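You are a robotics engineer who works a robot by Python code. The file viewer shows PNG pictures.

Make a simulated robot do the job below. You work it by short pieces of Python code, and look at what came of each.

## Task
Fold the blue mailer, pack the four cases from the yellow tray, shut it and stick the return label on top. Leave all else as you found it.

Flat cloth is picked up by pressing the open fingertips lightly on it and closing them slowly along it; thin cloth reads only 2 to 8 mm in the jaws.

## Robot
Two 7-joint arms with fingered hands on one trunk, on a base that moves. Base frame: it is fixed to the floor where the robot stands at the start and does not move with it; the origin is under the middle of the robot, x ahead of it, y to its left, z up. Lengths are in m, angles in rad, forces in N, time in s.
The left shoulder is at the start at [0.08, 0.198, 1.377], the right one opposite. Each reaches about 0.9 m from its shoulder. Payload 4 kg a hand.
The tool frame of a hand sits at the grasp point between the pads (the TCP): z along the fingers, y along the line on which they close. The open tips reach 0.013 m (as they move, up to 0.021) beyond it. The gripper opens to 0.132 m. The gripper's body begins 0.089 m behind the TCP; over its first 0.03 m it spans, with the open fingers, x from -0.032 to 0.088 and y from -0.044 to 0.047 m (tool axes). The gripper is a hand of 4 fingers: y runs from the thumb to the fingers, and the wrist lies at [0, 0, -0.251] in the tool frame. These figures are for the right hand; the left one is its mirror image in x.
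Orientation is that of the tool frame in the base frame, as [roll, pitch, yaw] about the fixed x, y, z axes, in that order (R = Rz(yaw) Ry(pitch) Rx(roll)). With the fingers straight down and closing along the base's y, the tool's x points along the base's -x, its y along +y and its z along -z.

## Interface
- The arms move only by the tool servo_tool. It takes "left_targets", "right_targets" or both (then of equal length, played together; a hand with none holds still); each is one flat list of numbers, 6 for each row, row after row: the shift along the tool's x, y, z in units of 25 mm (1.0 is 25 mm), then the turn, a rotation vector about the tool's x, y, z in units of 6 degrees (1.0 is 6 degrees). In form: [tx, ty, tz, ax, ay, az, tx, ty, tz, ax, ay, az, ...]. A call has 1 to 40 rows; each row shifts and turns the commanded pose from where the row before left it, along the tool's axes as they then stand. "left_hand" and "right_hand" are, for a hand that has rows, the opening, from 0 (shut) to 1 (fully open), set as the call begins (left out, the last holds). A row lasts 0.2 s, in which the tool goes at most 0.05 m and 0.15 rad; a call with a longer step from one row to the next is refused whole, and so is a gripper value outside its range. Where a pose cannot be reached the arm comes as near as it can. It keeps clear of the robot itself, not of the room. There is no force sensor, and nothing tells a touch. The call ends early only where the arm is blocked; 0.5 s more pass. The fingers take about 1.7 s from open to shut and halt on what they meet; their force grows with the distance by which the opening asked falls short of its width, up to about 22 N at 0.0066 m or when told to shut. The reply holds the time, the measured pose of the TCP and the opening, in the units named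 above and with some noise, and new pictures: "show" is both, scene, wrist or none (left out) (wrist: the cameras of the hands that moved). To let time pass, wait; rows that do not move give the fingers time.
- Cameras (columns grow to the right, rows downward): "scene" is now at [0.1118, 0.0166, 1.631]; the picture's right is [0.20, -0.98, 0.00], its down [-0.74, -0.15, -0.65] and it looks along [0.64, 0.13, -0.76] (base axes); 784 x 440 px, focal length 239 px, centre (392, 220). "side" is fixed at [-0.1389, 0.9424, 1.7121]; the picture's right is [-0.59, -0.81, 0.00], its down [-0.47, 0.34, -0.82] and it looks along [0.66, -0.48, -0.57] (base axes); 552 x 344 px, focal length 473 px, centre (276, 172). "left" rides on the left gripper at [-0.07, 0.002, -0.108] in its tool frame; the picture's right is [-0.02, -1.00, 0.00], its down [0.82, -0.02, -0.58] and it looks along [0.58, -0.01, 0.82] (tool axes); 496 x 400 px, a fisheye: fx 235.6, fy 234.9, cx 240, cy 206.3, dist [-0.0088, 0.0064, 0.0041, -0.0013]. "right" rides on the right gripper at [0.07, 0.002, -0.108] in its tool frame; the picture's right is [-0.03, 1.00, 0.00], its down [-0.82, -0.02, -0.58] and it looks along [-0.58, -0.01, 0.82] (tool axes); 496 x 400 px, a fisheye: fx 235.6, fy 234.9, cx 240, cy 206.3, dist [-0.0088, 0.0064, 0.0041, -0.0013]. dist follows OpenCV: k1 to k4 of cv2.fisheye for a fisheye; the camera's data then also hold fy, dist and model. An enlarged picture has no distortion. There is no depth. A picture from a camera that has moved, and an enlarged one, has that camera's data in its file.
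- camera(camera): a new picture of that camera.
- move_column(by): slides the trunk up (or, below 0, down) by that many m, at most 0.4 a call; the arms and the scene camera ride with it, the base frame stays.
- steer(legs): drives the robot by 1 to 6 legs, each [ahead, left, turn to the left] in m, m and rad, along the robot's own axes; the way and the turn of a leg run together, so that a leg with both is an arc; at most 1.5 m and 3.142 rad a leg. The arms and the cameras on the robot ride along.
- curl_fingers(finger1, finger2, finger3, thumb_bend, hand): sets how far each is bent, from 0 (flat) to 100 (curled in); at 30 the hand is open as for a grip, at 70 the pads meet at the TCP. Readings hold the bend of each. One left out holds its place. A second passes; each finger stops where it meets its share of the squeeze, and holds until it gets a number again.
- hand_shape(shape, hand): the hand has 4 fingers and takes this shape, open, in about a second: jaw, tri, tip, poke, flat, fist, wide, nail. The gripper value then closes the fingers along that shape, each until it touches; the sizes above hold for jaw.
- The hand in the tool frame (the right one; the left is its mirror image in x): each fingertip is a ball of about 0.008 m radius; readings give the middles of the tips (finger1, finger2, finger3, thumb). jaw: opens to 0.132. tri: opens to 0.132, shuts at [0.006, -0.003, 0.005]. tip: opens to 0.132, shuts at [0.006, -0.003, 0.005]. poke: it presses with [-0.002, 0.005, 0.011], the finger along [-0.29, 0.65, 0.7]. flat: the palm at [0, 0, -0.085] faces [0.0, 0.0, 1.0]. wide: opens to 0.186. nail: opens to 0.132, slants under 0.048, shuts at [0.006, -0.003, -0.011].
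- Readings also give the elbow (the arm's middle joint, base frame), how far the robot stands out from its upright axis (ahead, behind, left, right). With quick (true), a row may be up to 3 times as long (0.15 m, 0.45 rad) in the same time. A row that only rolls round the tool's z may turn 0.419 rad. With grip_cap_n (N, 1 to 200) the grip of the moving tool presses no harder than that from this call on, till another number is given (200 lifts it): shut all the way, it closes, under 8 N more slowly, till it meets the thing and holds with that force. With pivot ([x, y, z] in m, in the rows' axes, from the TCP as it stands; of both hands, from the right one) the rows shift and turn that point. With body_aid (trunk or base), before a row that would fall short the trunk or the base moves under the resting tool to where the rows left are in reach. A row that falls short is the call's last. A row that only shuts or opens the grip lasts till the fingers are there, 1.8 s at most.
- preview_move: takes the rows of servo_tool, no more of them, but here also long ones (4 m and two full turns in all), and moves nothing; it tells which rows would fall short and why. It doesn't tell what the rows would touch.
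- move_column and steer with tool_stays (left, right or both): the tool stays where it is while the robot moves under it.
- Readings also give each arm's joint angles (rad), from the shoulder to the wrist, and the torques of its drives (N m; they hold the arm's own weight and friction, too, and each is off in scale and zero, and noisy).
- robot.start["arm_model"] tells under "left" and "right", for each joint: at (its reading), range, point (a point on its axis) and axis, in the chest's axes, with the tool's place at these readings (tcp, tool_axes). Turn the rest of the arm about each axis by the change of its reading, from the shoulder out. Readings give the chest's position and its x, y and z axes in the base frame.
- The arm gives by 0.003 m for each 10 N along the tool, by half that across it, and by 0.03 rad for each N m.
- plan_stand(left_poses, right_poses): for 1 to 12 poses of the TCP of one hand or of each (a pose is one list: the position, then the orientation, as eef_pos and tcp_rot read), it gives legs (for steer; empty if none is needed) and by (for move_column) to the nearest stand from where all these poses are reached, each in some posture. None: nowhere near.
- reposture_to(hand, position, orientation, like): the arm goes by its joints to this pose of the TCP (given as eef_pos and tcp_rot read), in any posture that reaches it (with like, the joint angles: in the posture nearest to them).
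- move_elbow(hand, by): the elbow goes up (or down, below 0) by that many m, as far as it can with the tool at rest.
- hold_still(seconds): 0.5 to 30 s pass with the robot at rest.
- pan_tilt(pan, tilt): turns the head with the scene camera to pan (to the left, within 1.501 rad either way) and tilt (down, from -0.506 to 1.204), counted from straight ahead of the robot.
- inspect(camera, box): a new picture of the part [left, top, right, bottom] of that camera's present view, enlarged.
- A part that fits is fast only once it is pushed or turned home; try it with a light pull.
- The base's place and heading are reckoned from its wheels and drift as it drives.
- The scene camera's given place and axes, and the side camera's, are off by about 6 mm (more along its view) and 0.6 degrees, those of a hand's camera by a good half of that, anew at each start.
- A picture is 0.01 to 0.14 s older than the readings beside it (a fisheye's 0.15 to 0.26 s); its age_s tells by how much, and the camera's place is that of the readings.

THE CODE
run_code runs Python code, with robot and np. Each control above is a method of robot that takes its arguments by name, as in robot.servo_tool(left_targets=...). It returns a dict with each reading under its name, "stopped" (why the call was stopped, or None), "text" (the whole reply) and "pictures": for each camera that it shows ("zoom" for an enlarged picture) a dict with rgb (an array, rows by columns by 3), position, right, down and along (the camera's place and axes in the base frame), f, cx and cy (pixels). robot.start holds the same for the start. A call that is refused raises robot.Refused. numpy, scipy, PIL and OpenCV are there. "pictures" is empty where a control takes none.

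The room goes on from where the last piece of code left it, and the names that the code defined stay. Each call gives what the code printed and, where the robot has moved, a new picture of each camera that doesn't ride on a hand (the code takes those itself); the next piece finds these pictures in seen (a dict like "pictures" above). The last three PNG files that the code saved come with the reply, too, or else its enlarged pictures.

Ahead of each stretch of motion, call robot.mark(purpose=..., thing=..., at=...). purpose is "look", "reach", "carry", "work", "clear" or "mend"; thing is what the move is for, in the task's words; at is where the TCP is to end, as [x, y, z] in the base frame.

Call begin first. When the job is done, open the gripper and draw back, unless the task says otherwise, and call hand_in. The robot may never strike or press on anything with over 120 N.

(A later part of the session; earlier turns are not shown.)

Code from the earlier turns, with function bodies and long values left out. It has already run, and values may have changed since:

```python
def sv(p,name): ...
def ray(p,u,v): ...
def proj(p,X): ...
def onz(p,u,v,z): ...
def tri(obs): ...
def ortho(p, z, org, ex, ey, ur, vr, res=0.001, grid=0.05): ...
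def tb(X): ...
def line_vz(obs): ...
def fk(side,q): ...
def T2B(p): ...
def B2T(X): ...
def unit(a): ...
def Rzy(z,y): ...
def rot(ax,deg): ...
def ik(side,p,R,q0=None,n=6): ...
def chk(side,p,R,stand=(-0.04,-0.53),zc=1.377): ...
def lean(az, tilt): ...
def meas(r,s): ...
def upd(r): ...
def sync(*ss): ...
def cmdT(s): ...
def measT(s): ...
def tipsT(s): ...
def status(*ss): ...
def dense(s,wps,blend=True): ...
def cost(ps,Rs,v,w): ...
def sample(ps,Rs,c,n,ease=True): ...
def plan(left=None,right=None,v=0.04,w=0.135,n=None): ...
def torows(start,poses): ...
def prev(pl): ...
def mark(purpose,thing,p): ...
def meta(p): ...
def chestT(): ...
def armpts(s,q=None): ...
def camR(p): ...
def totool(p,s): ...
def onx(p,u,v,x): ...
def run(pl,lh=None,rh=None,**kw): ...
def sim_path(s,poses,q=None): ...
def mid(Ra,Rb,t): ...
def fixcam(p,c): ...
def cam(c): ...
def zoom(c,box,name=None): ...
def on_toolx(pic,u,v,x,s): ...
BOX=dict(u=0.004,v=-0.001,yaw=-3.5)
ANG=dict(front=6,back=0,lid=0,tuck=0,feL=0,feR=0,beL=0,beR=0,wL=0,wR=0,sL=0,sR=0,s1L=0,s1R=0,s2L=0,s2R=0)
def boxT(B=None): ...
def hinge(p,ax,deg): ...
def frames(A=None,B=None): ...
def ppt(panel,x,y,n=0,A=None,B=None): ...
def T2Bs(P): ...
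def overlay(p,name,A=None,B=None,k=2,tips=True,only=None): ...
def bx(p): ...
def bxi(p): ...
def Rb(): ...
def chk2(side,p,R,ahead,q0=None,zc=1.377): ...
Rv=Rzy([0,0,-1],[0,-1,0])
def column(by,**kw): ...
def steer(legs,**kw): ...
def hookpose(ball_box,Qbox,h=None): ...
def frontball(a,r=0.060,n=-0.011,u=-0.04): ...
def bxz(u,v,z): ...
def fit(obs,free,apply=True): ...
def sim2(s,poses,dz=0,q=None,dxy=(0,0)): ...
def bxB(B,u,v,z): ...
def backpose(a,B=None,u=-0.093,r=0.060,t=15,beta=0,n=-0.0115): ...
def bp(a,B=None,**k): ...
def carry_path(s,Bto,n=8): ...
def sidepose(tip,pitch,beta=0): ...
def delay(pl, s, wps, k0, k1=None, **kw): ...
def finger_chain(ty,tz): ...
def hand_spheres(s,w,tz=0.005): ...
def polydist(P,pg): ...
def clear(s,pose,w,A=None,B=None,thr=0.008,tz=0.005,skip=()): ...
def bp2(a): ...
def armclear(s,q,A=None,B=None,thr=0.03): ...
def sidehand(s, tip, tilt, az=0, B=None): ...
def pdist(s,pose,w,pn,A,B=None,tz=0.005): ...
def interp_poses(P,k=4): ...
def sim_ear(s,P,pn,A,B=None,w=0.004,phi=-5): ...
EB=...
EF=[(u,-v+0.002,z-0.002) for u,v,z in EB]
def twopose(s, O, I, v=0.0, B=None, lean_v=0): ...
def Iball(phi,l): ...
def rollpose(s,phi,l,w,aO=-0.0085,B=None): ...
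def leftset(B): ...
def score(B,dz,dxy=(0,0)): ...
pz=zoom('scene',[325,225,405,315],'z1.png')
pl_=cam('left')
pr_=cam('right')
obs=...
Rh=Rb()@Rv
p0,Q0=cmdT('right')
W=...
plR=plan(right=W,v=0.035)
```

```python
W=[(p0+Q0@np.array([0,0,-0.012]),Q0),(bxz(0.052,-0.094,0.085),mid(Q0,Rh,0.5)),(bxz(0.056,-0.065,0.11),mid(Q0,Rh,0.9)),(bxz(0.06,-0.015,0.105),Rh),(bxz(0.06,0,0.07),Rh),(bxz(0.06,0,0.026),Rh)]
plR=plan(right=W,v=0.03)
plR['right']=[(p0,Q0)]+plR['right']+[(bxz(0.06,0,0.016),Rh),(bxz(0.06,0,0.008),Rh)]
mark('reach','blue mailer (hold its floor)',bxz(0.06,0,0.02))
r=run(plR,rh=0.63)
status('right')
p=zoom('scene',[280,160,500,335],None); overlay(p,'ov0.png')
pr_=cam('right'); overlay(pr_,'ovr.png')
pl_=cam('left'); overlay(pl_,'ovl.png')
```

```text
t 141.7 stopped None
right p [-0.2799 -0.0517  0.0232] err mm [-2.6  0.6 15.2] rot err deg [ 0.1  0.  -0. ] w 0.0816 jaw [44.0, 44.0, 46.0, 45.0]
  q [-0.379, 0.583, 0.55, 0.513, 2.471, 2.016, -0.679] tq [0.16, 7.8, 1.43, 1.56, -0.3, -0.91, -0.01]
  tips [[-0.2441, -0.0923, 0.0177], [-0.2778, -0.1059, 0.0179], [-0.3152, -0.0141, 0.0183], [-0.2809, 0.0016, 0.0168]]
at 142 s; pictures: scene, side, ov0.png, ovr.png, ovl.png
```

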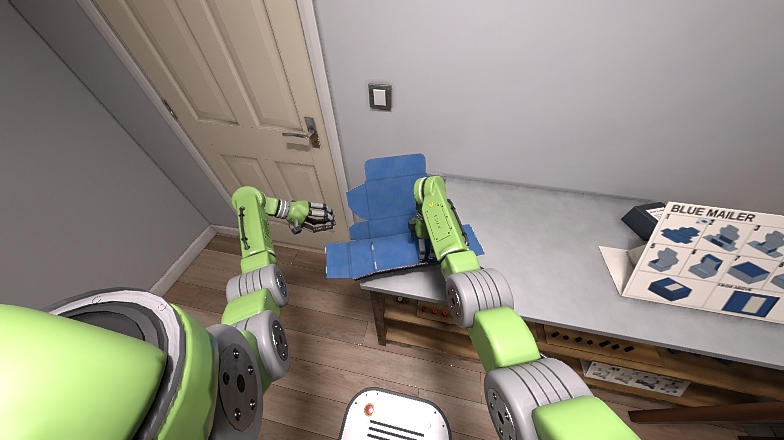

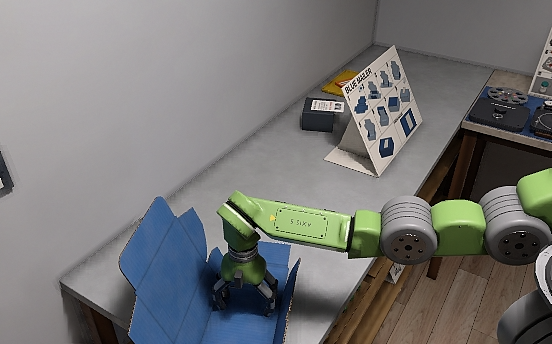

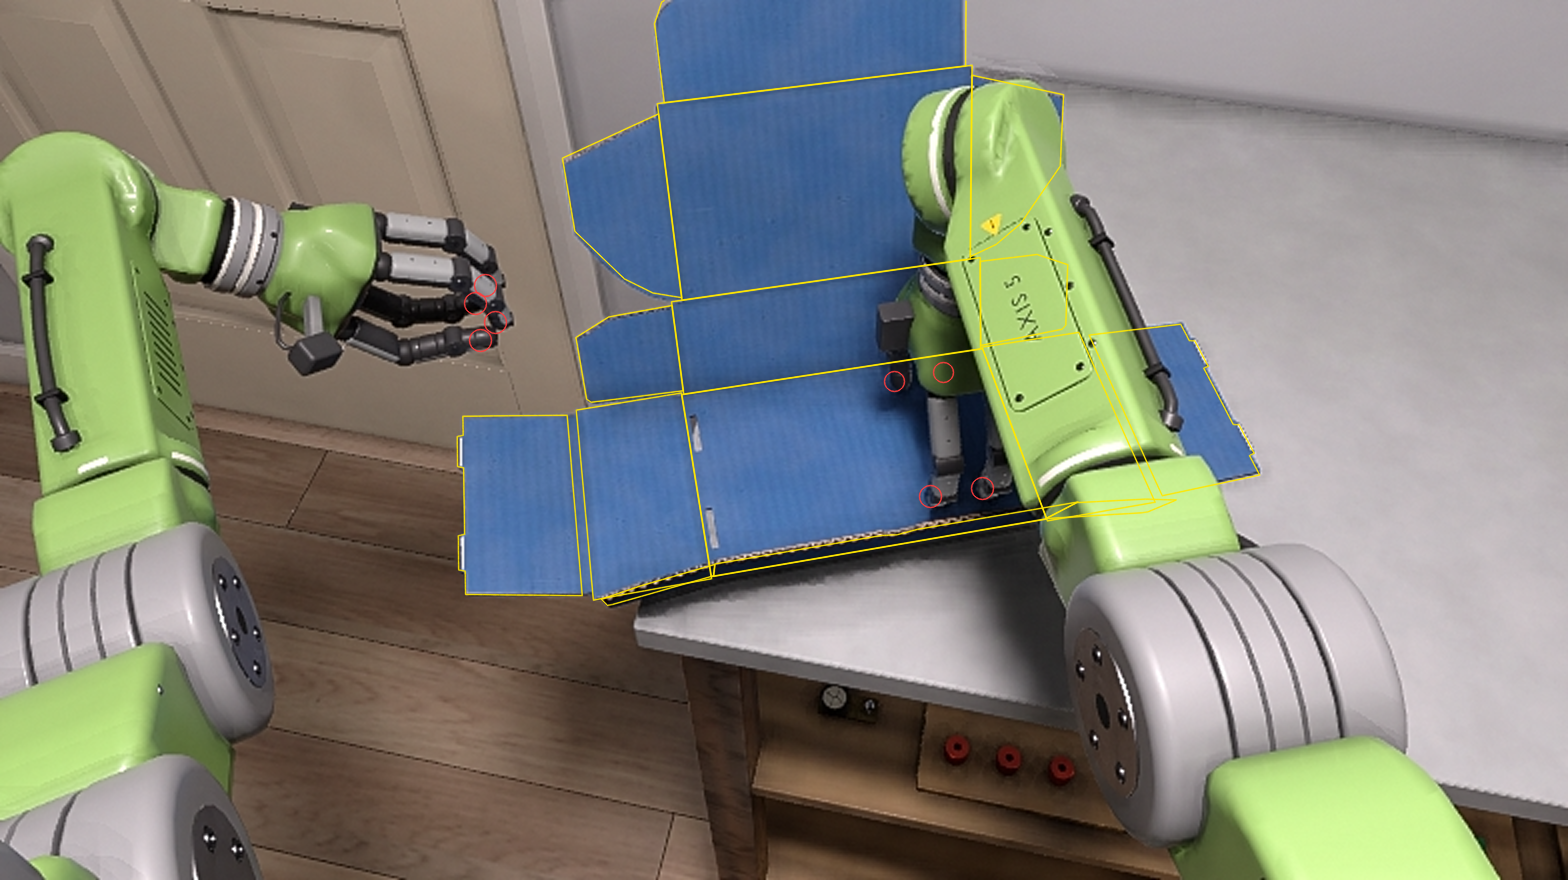

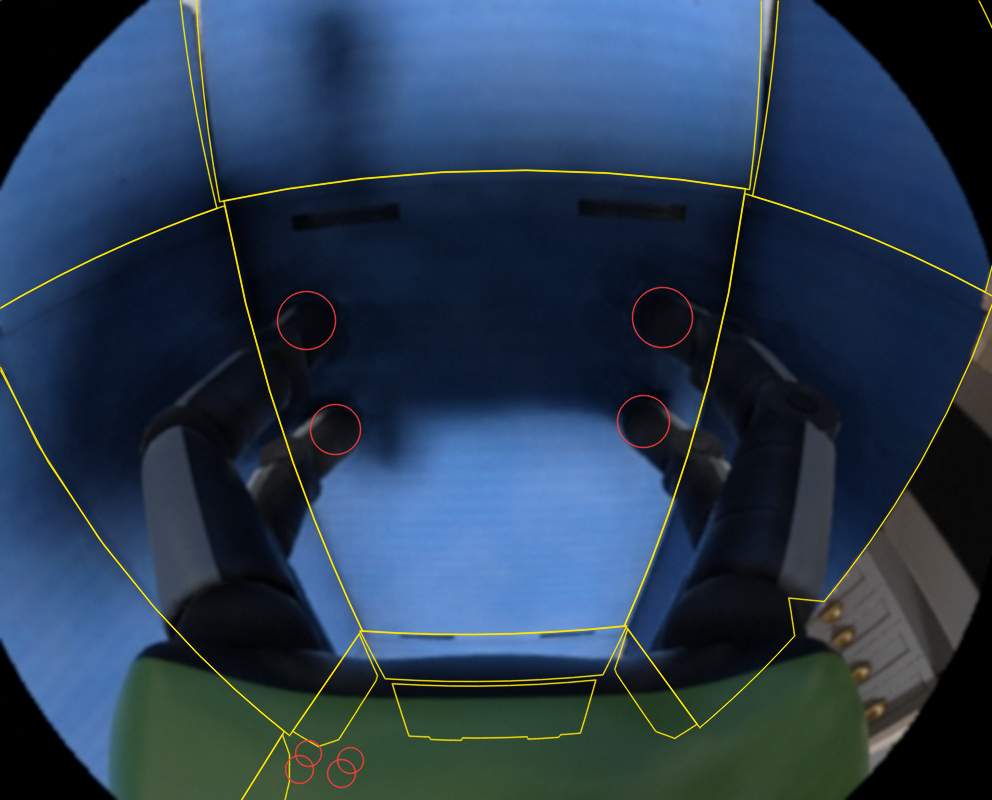

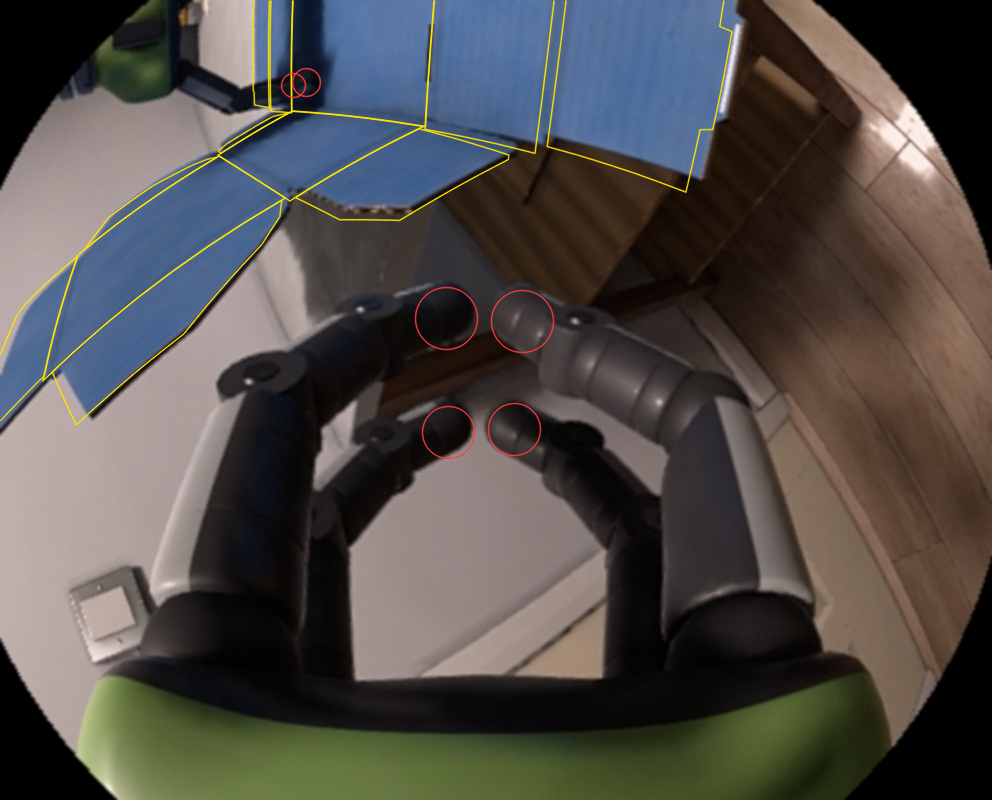

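```python
print(EB); print(EF)
azs=[6,6,7,8,9,10,10]
PB=[cmdT('left')]+[sidehand('left',p,52,az=a) for p,a in zip(EB,azs)]
sim_ear('left',PB,'beL',{})
print(sim2('left',PB).round(2))
PF=[sidehand('left',p,45,az=5) for p in EF]
sim_ear('left',PF,'feL',{'beL':72})
print(sim2('left',PF).round(2))
```

```text
[(-0.174, 0.137, 0.036), (-0.168, 0.093, 0.042), (-0.151, 0.062, 0.048), (-0.124, 0.034, 0.05), (-0.095, 0.014, 0.05), (-0.072, 0.03, 0.046), (-0.066, 0.042, 0.043)]
[(-0.174, -0.135, 0.033999999999999996), (-0.168, -0.091, 0.04), (-0.151, -0.06, 0.046), (-0.124, -0.032, 0.048), (-0.095, -0.012, 0.048), (-0.072, -0.027999999999999997, 0.044), (-0.066, -0.04, 0.040999999999999995)]
  phi -5 cam+tip gap 48 l,r 0.122 0.078 {}
  phi -5 cam+f2 gap 4 l,r 0.056 0.068 {}
  phi 41.5 cam+f2 gap 1 l,r 0.056 0.067 {}
  phi 71.5 cam+f2 gap 1 l,r 0.066 0.061 {}
  phi 95.5 far+tip gap 1 l,r 0.042 0.045 {}
  phi 119.5 far+tip gap 1 l,r 0.064 0.037 {}
  phi 145.0 far+tip gap 1 l,r 0.062 0.039 {}
  phi 157.0 far+tip gap 0 l,r 0.059 0.041 {}
[[ 0.    0.63  0.54  0.32  0.79  1.65 -2.14 -0.85]
 [ 0.    0.5   0.54  0.26  0.8   1.54 -1.95 -0.92]
 [ 0.    0.5   0.31  0.38  1.03  1.6  -2.05 -0.77]
 [ 0.    0.47  0.16  0.44  1.19  1.61 -2.07 -0.67]
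 [ 0.    0.41  0.03  0.48  1.32  1.58 -2.02 -0.62]
 [ 0.    0.34 -0.03  0.47  1.43  1.52 -1.95 -0.58]
 [ 0.    0.29  0.02  0.45  1.38  1.45 -1.86 -0.6 ]
 [ 0.    0.28  0.06  0.45  1.31  1.43 -1.82 -0.63]]
  phi -5 far+f2 gap 1 l,r 0.057 0.07 {}
  phi 43.0 far+f2 gap 1 l,r 0.057 0.064 {}
  phi 71.5 far+f2 gap 0 l,r 0.068 0.057 {}
  phi 101.5 cam+tip gap 1 l,r 0.044 0.041 {}
  phi 122.5 cam+tip gap 1 l,r 0.068 0.033 {}
  phi 146.5 cam+tip gap 1 l,r 0.067 0.035 {}
  phi 158.5 cam-tip gap 0 l,r 0.049 0.025 {}
[[ 0.    0.54 -0.48  0.56  1.84  1.72 -2.37 -0.47]
 [ 0.    0.5  -0.34  0.55  1.73  1.7  -2.35 -0.44]
 [ 0.    0.44 -0.23  0.54  1.65  1.65 -2.3  -0.43]
 [ 0.    0.37 -0.14  0.52  1.57  1.57 -2.2  -0.45]
 [ 0.    0.29 -0.07  0.51  1.49  1.5  -2.11 -0.46]
 [ 0.    0.23 -0.1   0.5   1.54  1.44 -2.05 -0.45]
 [ 0.    0.21 -0.13  0.49  1.58  1.43 -2.03 -0.45]]
at 142 s; pictures: none, as the robot has not moved
```

```python
PB=[sidehand('left',p,52,az=a) for p,a in zip(EB[:5]+[(-0.074,0.027,0.046)],azs)]
PO=[sidehand('left',p,t,az=a) for p,t,a in [((-0.098,0.002,0.053),50,8),((-0.16,-0.018,0.056),48,6)]]
for ps in interp_poses(PO,3): print(clear('left',ps,0.004,{'beL':70},thr=0.008))
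pl1=plan(left=PB,v=0.025); print(len(pl1['left']),prev(pl1))
mark('work','blue mailer (fold back-left ear)',PB[-1][0])
r=run(pl1); status()
p=zoom('scene',[300,190,460,317],None); overlay(p,'ov0.png',{'beL':142})
```

```text
{'beL': ('far-f1', -2)}
{'beL': ('far-f2', 3)}
{}
{}
12 every row is in reach
left fingertips at the last pose, as now bent (base frame): [[0.385, 0.676, 0.917], [0.406, 0.705, 0.917], [0.396, 0.712, 0.901], [0.375, 0.683, 0.901]]
t 145.4 stopped None
left p [-0.4155 -0.0807  0.0562] err mm [-0.4 -1.2 -0.9] rot err deg [ 0.1 -0.1 -0.2] w 0.0052 jaw [69.0, 68.0, 69.0, 68.0]
  q [0.293, -0.038, 0.541, 1.328, 1.454, -1.854, -0.613] tq [0.11, 5.29, 9.43, 7.09, 1.14, 0.47, -0.06]
  tips [[-0.3977, -0.0909, 0.0611], [-0.4159, -0.0597, 0.0616], [-0.4264, -0.0662, 0.0448], [-0.408, -0.0972, 0.0457]]
right p [-0.2789 -0.0529  0.0218] err mm [-1.5 -0.5 13.8] rot err deg [-0.2 -0.  -0.1] w 0.0824 jaw [45.0, 45.0, 44.0, 45.0]
  q [-0.379, 0.588, 0.546, 0.508, 2.471, 2.018, -0.679] tq [0.03, 9.23, 2.79, 2.49, -0.12, -1.31, -0.01]
  tips [[-0.2436, -0.092, 0.0164], [-0.2765, -0.1053, 0.0169], [-0.314, -0.0119, 0.0158], [-0.28, 0.0001, 0.0163]]
at 145 s; pictures: scene, side, ov0.png
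```

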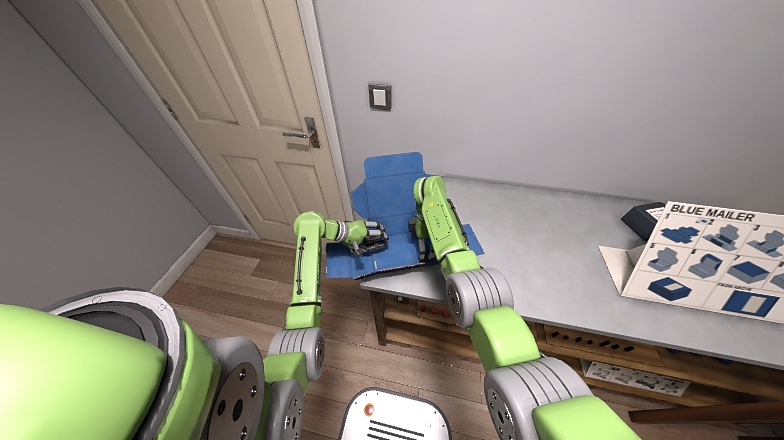

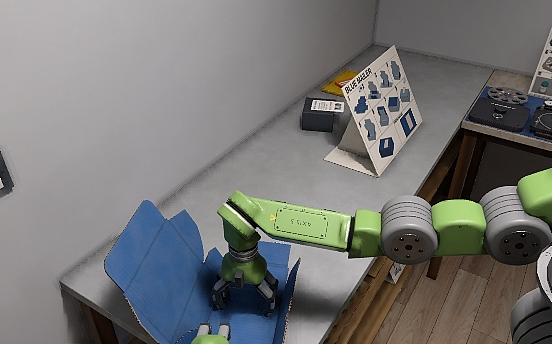

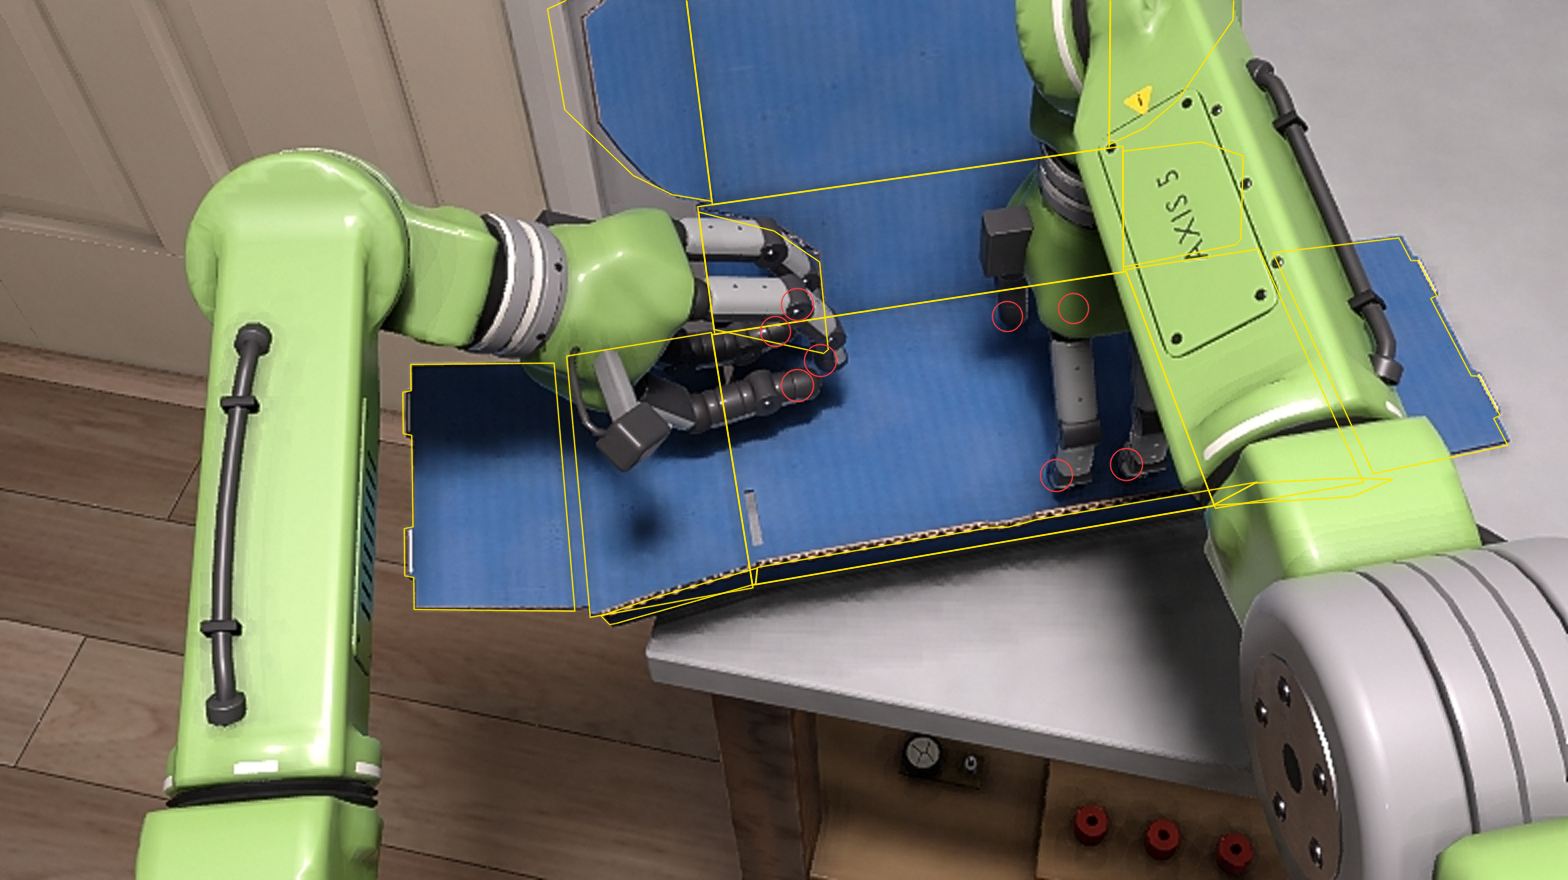

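```python
pl_=cam('left'); overlay(pl_,'ovl.png',{'beL':142})
p=zoom('scene',[300,140,480,300],None); overlay(p,'ov0.png',{'beL':142})
```

```text
at 145 s; pictures: ovl.png, ov0.png
```

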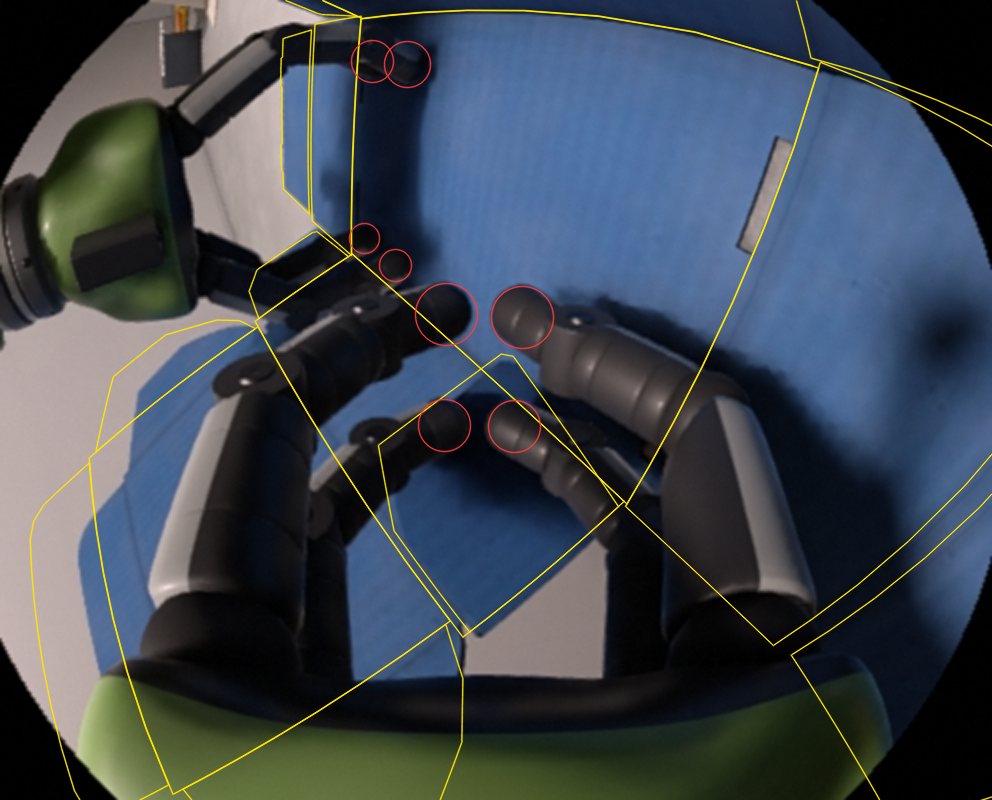

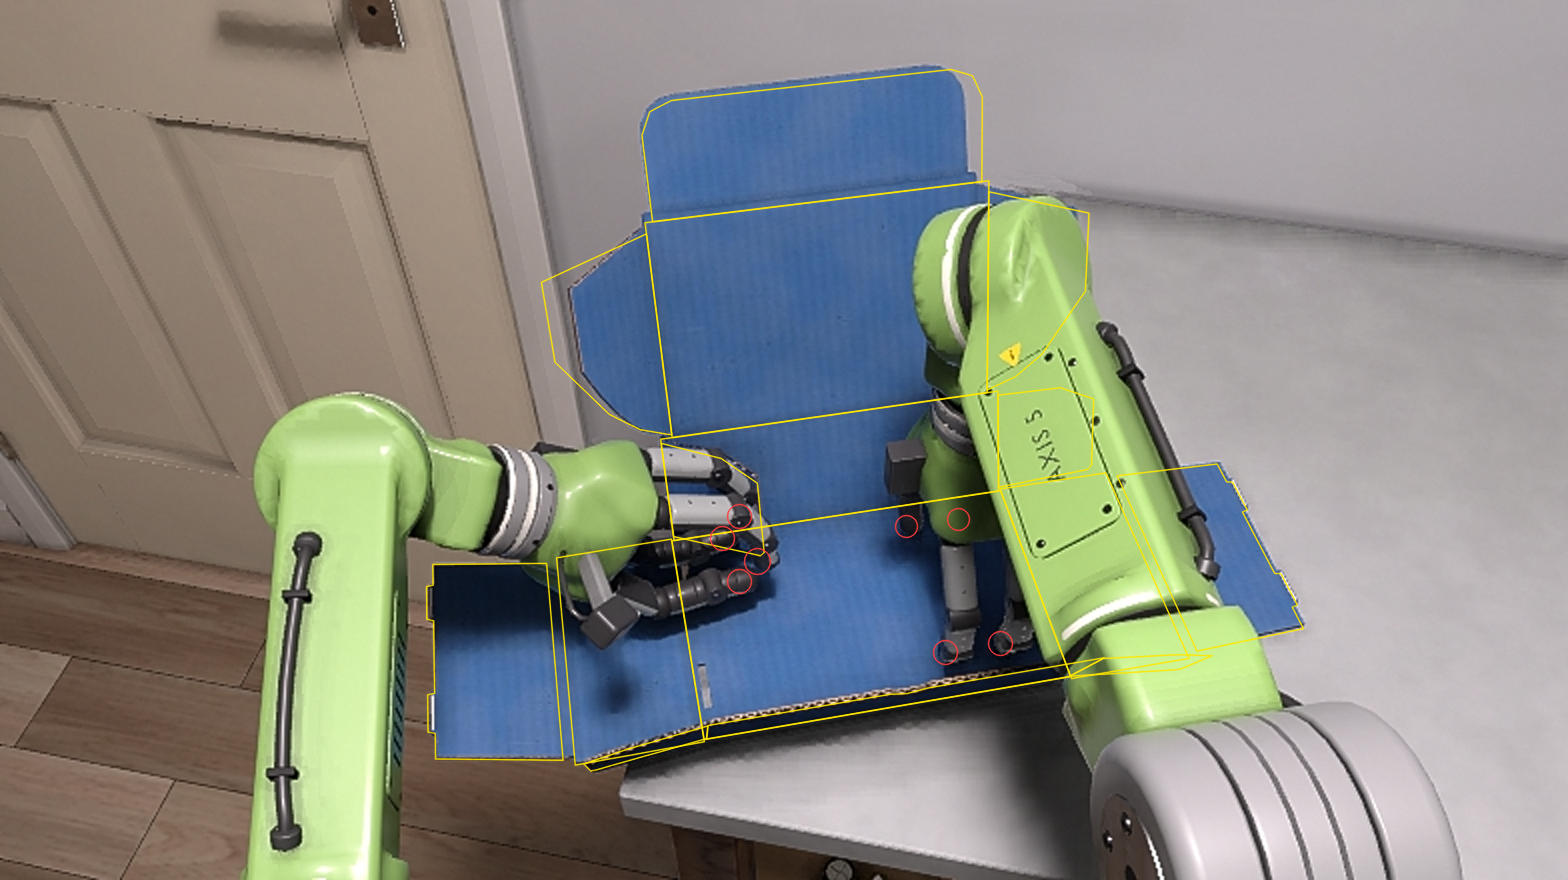

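```python
obs=[(p,573/2,288/2,'wL',-0.171,0.268),(p,580/2,372/2,'wL',-0.171,0.215),(p,643/2,213/2,'lid',-0.1055,0.297),(p,975/2,173/2,'lid',0.1055,0.297),(p,667/2,92/2,'tuck',-0.082,0.367),(p,935/2,66/2,'tuck',0.082,0.367)]
for w0 in(40,-40):
    ANG['wL']=w0; fit(obs,['lid','wL','tuck','back'],apply=False)
ps=zoom('side',[60,170,330,344],None)
overlay(ps,'ovs.png',{'beL':142,'wL':40,'lid':-8})
overlay(ps,'ovs2.png',{'beL':142,'wL':-40,'lid':-8})
```

```text
{'lid': 14.6, 'wL': 41.6, 'tuck': 2.6, 'back': 51.4} res mm [-1.9  0.8  1.7  0.3 -1.  -0.4 -0.8 -0.6 -0.3  0.8  0.4 -1.3]
{'lid': -33.2, 'wL': -39.0, 'tuck': 13.4, 'back': 81.3} res mm [-2.8 -5.8  0.5 -7.7 -0.4  5.3 -2.3  5.4 -0.6  5.9 -3.1  4. ]
at 145 s; pictures: ovs.png, ovs2.png
```

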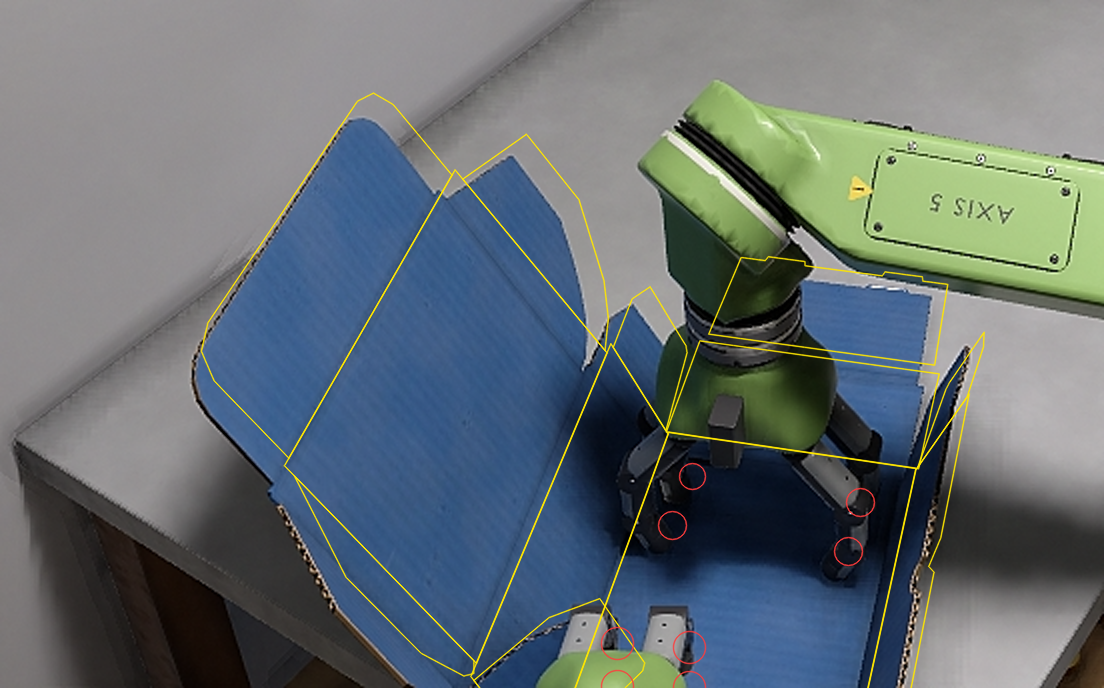

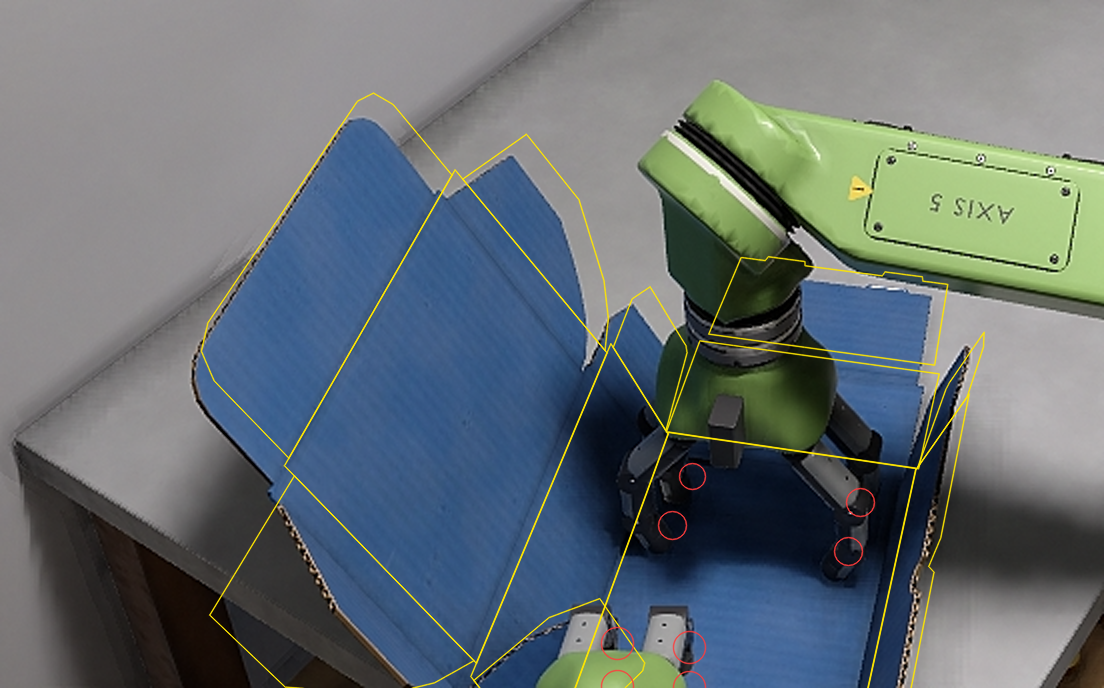

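```python
ANG.update(wL=42,lid=3,back=64,beL=70)
PO=[sidehand('left',p,t,az=a) for p,t,a in [((-0.096,-0.002,0.053),50,8),((-0.155,-0.022,0.056),48,6),((-0.205,-0.05,0.054),46,5),((-0.218,-0.105,0.046),45,5),((-0.20,-0.138,0.038),45,5)]]
for ps in interp_poses(PO+[sidehand('left',EF[0],45,az=5)],3): print(bxi(ps[0]).round(3),clear('left',ps,0.004,thr=0.01))
pl1=plan(left=PO,v=0.035); print(len(pl1['left']),prev(pl1))
mark('reach','blue mailer (front-left ear)',PO[-1][0])
r=run(pl1); status()
p=zoom('scene',[300,190,460,317],None); overlay(p,'ov0.png')
pl_=cam('left'); overlay(pl_,'ovl.png')
```

```text
[-0.1   -0.003  0.056] {'beL': ('far-f1', 3)}
[-0.119 -0.009  0.057] {'beL': ('far-f2', 7)}
[-0.139 -0.016  0.058] {}
[-0.159 -0.022  0.059] {}
[-0.175 -0.032  0.059] {}
[-0.192 -0.041  0.058] {}
[-0.209 -0.05   0.057] {}
[-0.213 -0.069  0.055] {}
[-0.217 -0.087  0.052] {}
[-0.222 -0.105  0.05 ] {}
[-0.216 -0.116  0.047] {}
[-0.21  -0.127  0.044] {}
[-0.204 -0.138  0.042] {'feL': ('far+f2', 10)}
[-0.195 -0.137  0.04 ] {'feL': ('far+f2', 4)}
[-0.186 -0.136  0.039] {'feL': ('far+f2', 2)}
[-0.178 -0.135  0.038] {'feL': ('far+f2', 1)}
9 every row is in reach
left fingertips at the last pose, as now bent (base frame): [[0.178, 0.654, 0.908], [0.202, 0.68, 0.909], [0.191, 0.69, 0.894], [0.167, 0.663, 0.894]]
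t 147.7 stopped None
left p [-0.4704 -0.2792  0.0485] err mm [-0.5  0.  -1. ] rot err deg [ 0.4 -0.1  0.1] w 0.0048 jaw [69.0, 69.0, 69.0, 68.0]
  q [0.648, -0.609, 0.784, 1.702, 1.775, -2.443, -0.529] tq [0.02, 1.03, 7.65, 6.34, 1.22, 0.36, -0.07]
  tips [[-0.453, -0.2906, 0.0521], [-0.4697, -0.259, 0.0513], [-0.4813, -0.2644, 0.0375], [-0.4654, -0.2967, 0.0383]]
right p [-0.2777 -0.0527  0.0218] err mm [-0.4 -0.4 13.8] rot err deg [-0.1 -0.1 -0.1] w 0.0839 jaw [45.0, 45.0, 44.0, 45.0]
  q [-0.38, 0.592, 0.543, 0.506, 2.47, 2.018, -0.677] tq [-0.92, 8.95, 2.76, 2.16, 0.08, -0.88, 0.0]
  tips [[-0.2425, -0.0908, 0.0154], [-0.2754, -0.1051, 0.0169], [-0.3128, -0.0117, 0.0158], [-0.2789, 0.0003, 0.0163]]
at 148 s; pictures: scene, side, ov0.png, ovl.png
```

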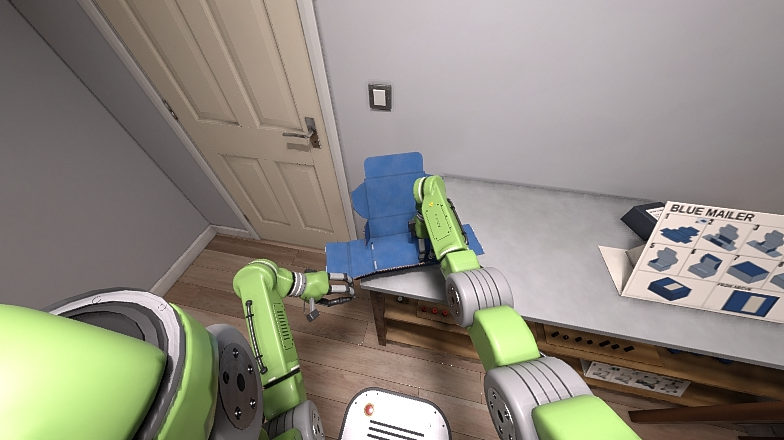

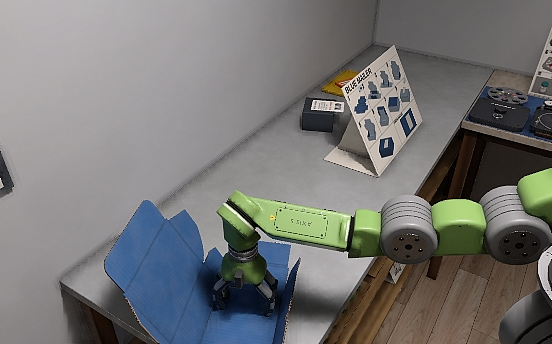

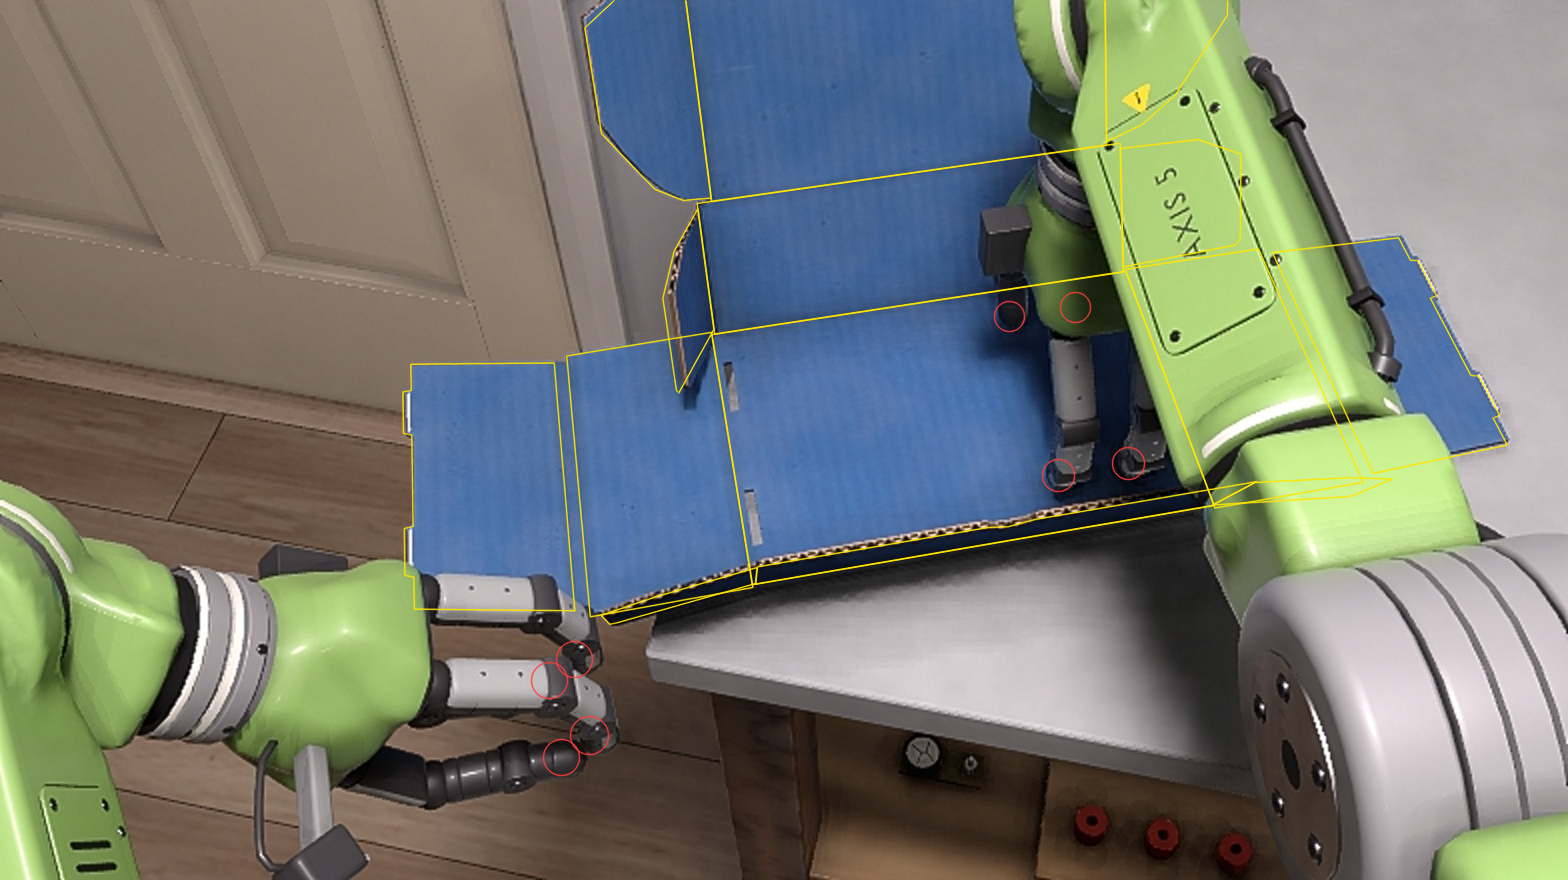

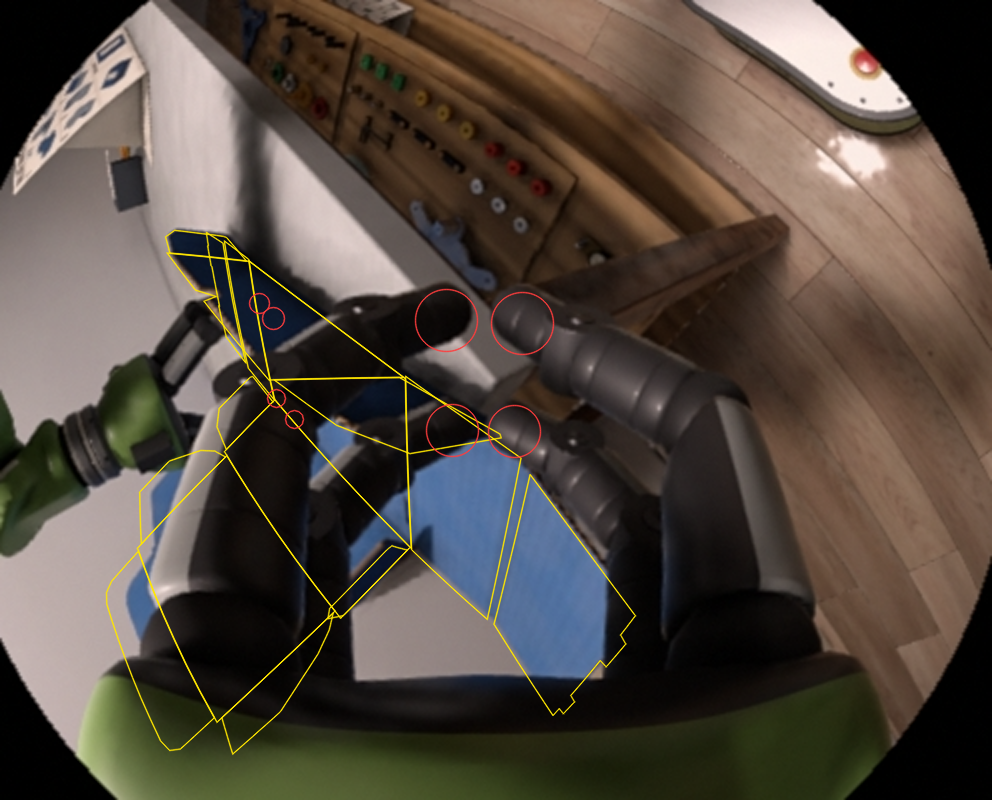

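```python
ANG.update(beL=73,back=62,lid=3)
PF=[sidehand('left',p,45,az=5) for p in EF[:5]+[(-0.074,-0.025,0.044)]]
pl1=plan(left=PF,v=0.025); print(len(pl1['left']),prev(pl1))
for ps in pl1['left']: print(bxi(ps[0]).round(3),clear('left',ps,0.004,thr=0.012,skip=('feL',)))
mark('work','blue mailer (fold front-left ear)',PF[-1][0])
r=run(pl1); status()
p=zoom('scene',[300,190,460,317],None); overlay(p,'ov0.png',{'feL':142})
pl_=cam('left'); overlay(pl_,'ovl.png',{'feL':142})
```

```text
10 every row is in reach
left fingertips at the last pose, as now bent (base frame): [[0.346, 0.64, 0.914], [0.37, 0.668, 0.914], [0.36, 0.677, 0.9], [0.336, 0.65, 0.9]]
[-0.191 -0.137  0.04 ] {}
[-0.176 -0.127  0.039] {}
[-0.173 -0.105  0.042] {}
[-0.167 -0.083  0.045] {}
[-0.156 -0.064  0.049] {}
[-0.142 -0.047  0.05 ] {}
[-0.126 -0.031  0.052] {}
[-0.107 -0.018  0.052] {}
[-0.088 -0.019  0.05 ] {}
[-0.078 -0.025  0.048] {}
t 150.9 stopped None
left p [-0.3957 -0.1286  0.0558] err mm [-0.3 -1.3  0.3] rot err deg [ 0.5 -0.1  0.1] w 0.0047 jaw [68.0, 69.0, 69.0, 68.0]
  q [0.241, -0.188, 0.667, 1.424, 1.433, -2.011, -0.508] tq [0.25, 4.15, 9.02, 6.8, 1.09, 0.31, -0.14]
  tips [[-0.3769, -0.1389, 0.0591], [-0.394, -0.1077, 0.0592], [-0.4066, -0.1138, 0.0448], [-0.3907, -0.1461, 0.0455]]
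right p [-0.2793 -0.0521  0.0221] err mm [-2.   0.2 14.1] rot err deg [-0.1  0.  -0.1] w 0.0827 jaw [45.0, 45.0, 44.0, 45.0]
  q [-0.379, 0.588, 0.545, 0.51, 2.473, 2.014, -0.677] tq [-1.18, 8.74, 2.23, 1.89, 0.01, -0.82, 0.03]
  tips [[-0.2432, -0.0918, 0.0167], [-0.2772, -0.1053, 0.0179], [-0.3141, -0.0123, 0.0169], [-0.2805, 0.0008, 0.0167]]
at 151 s; pictures: scene, side, ov0.png, ovl.png
```

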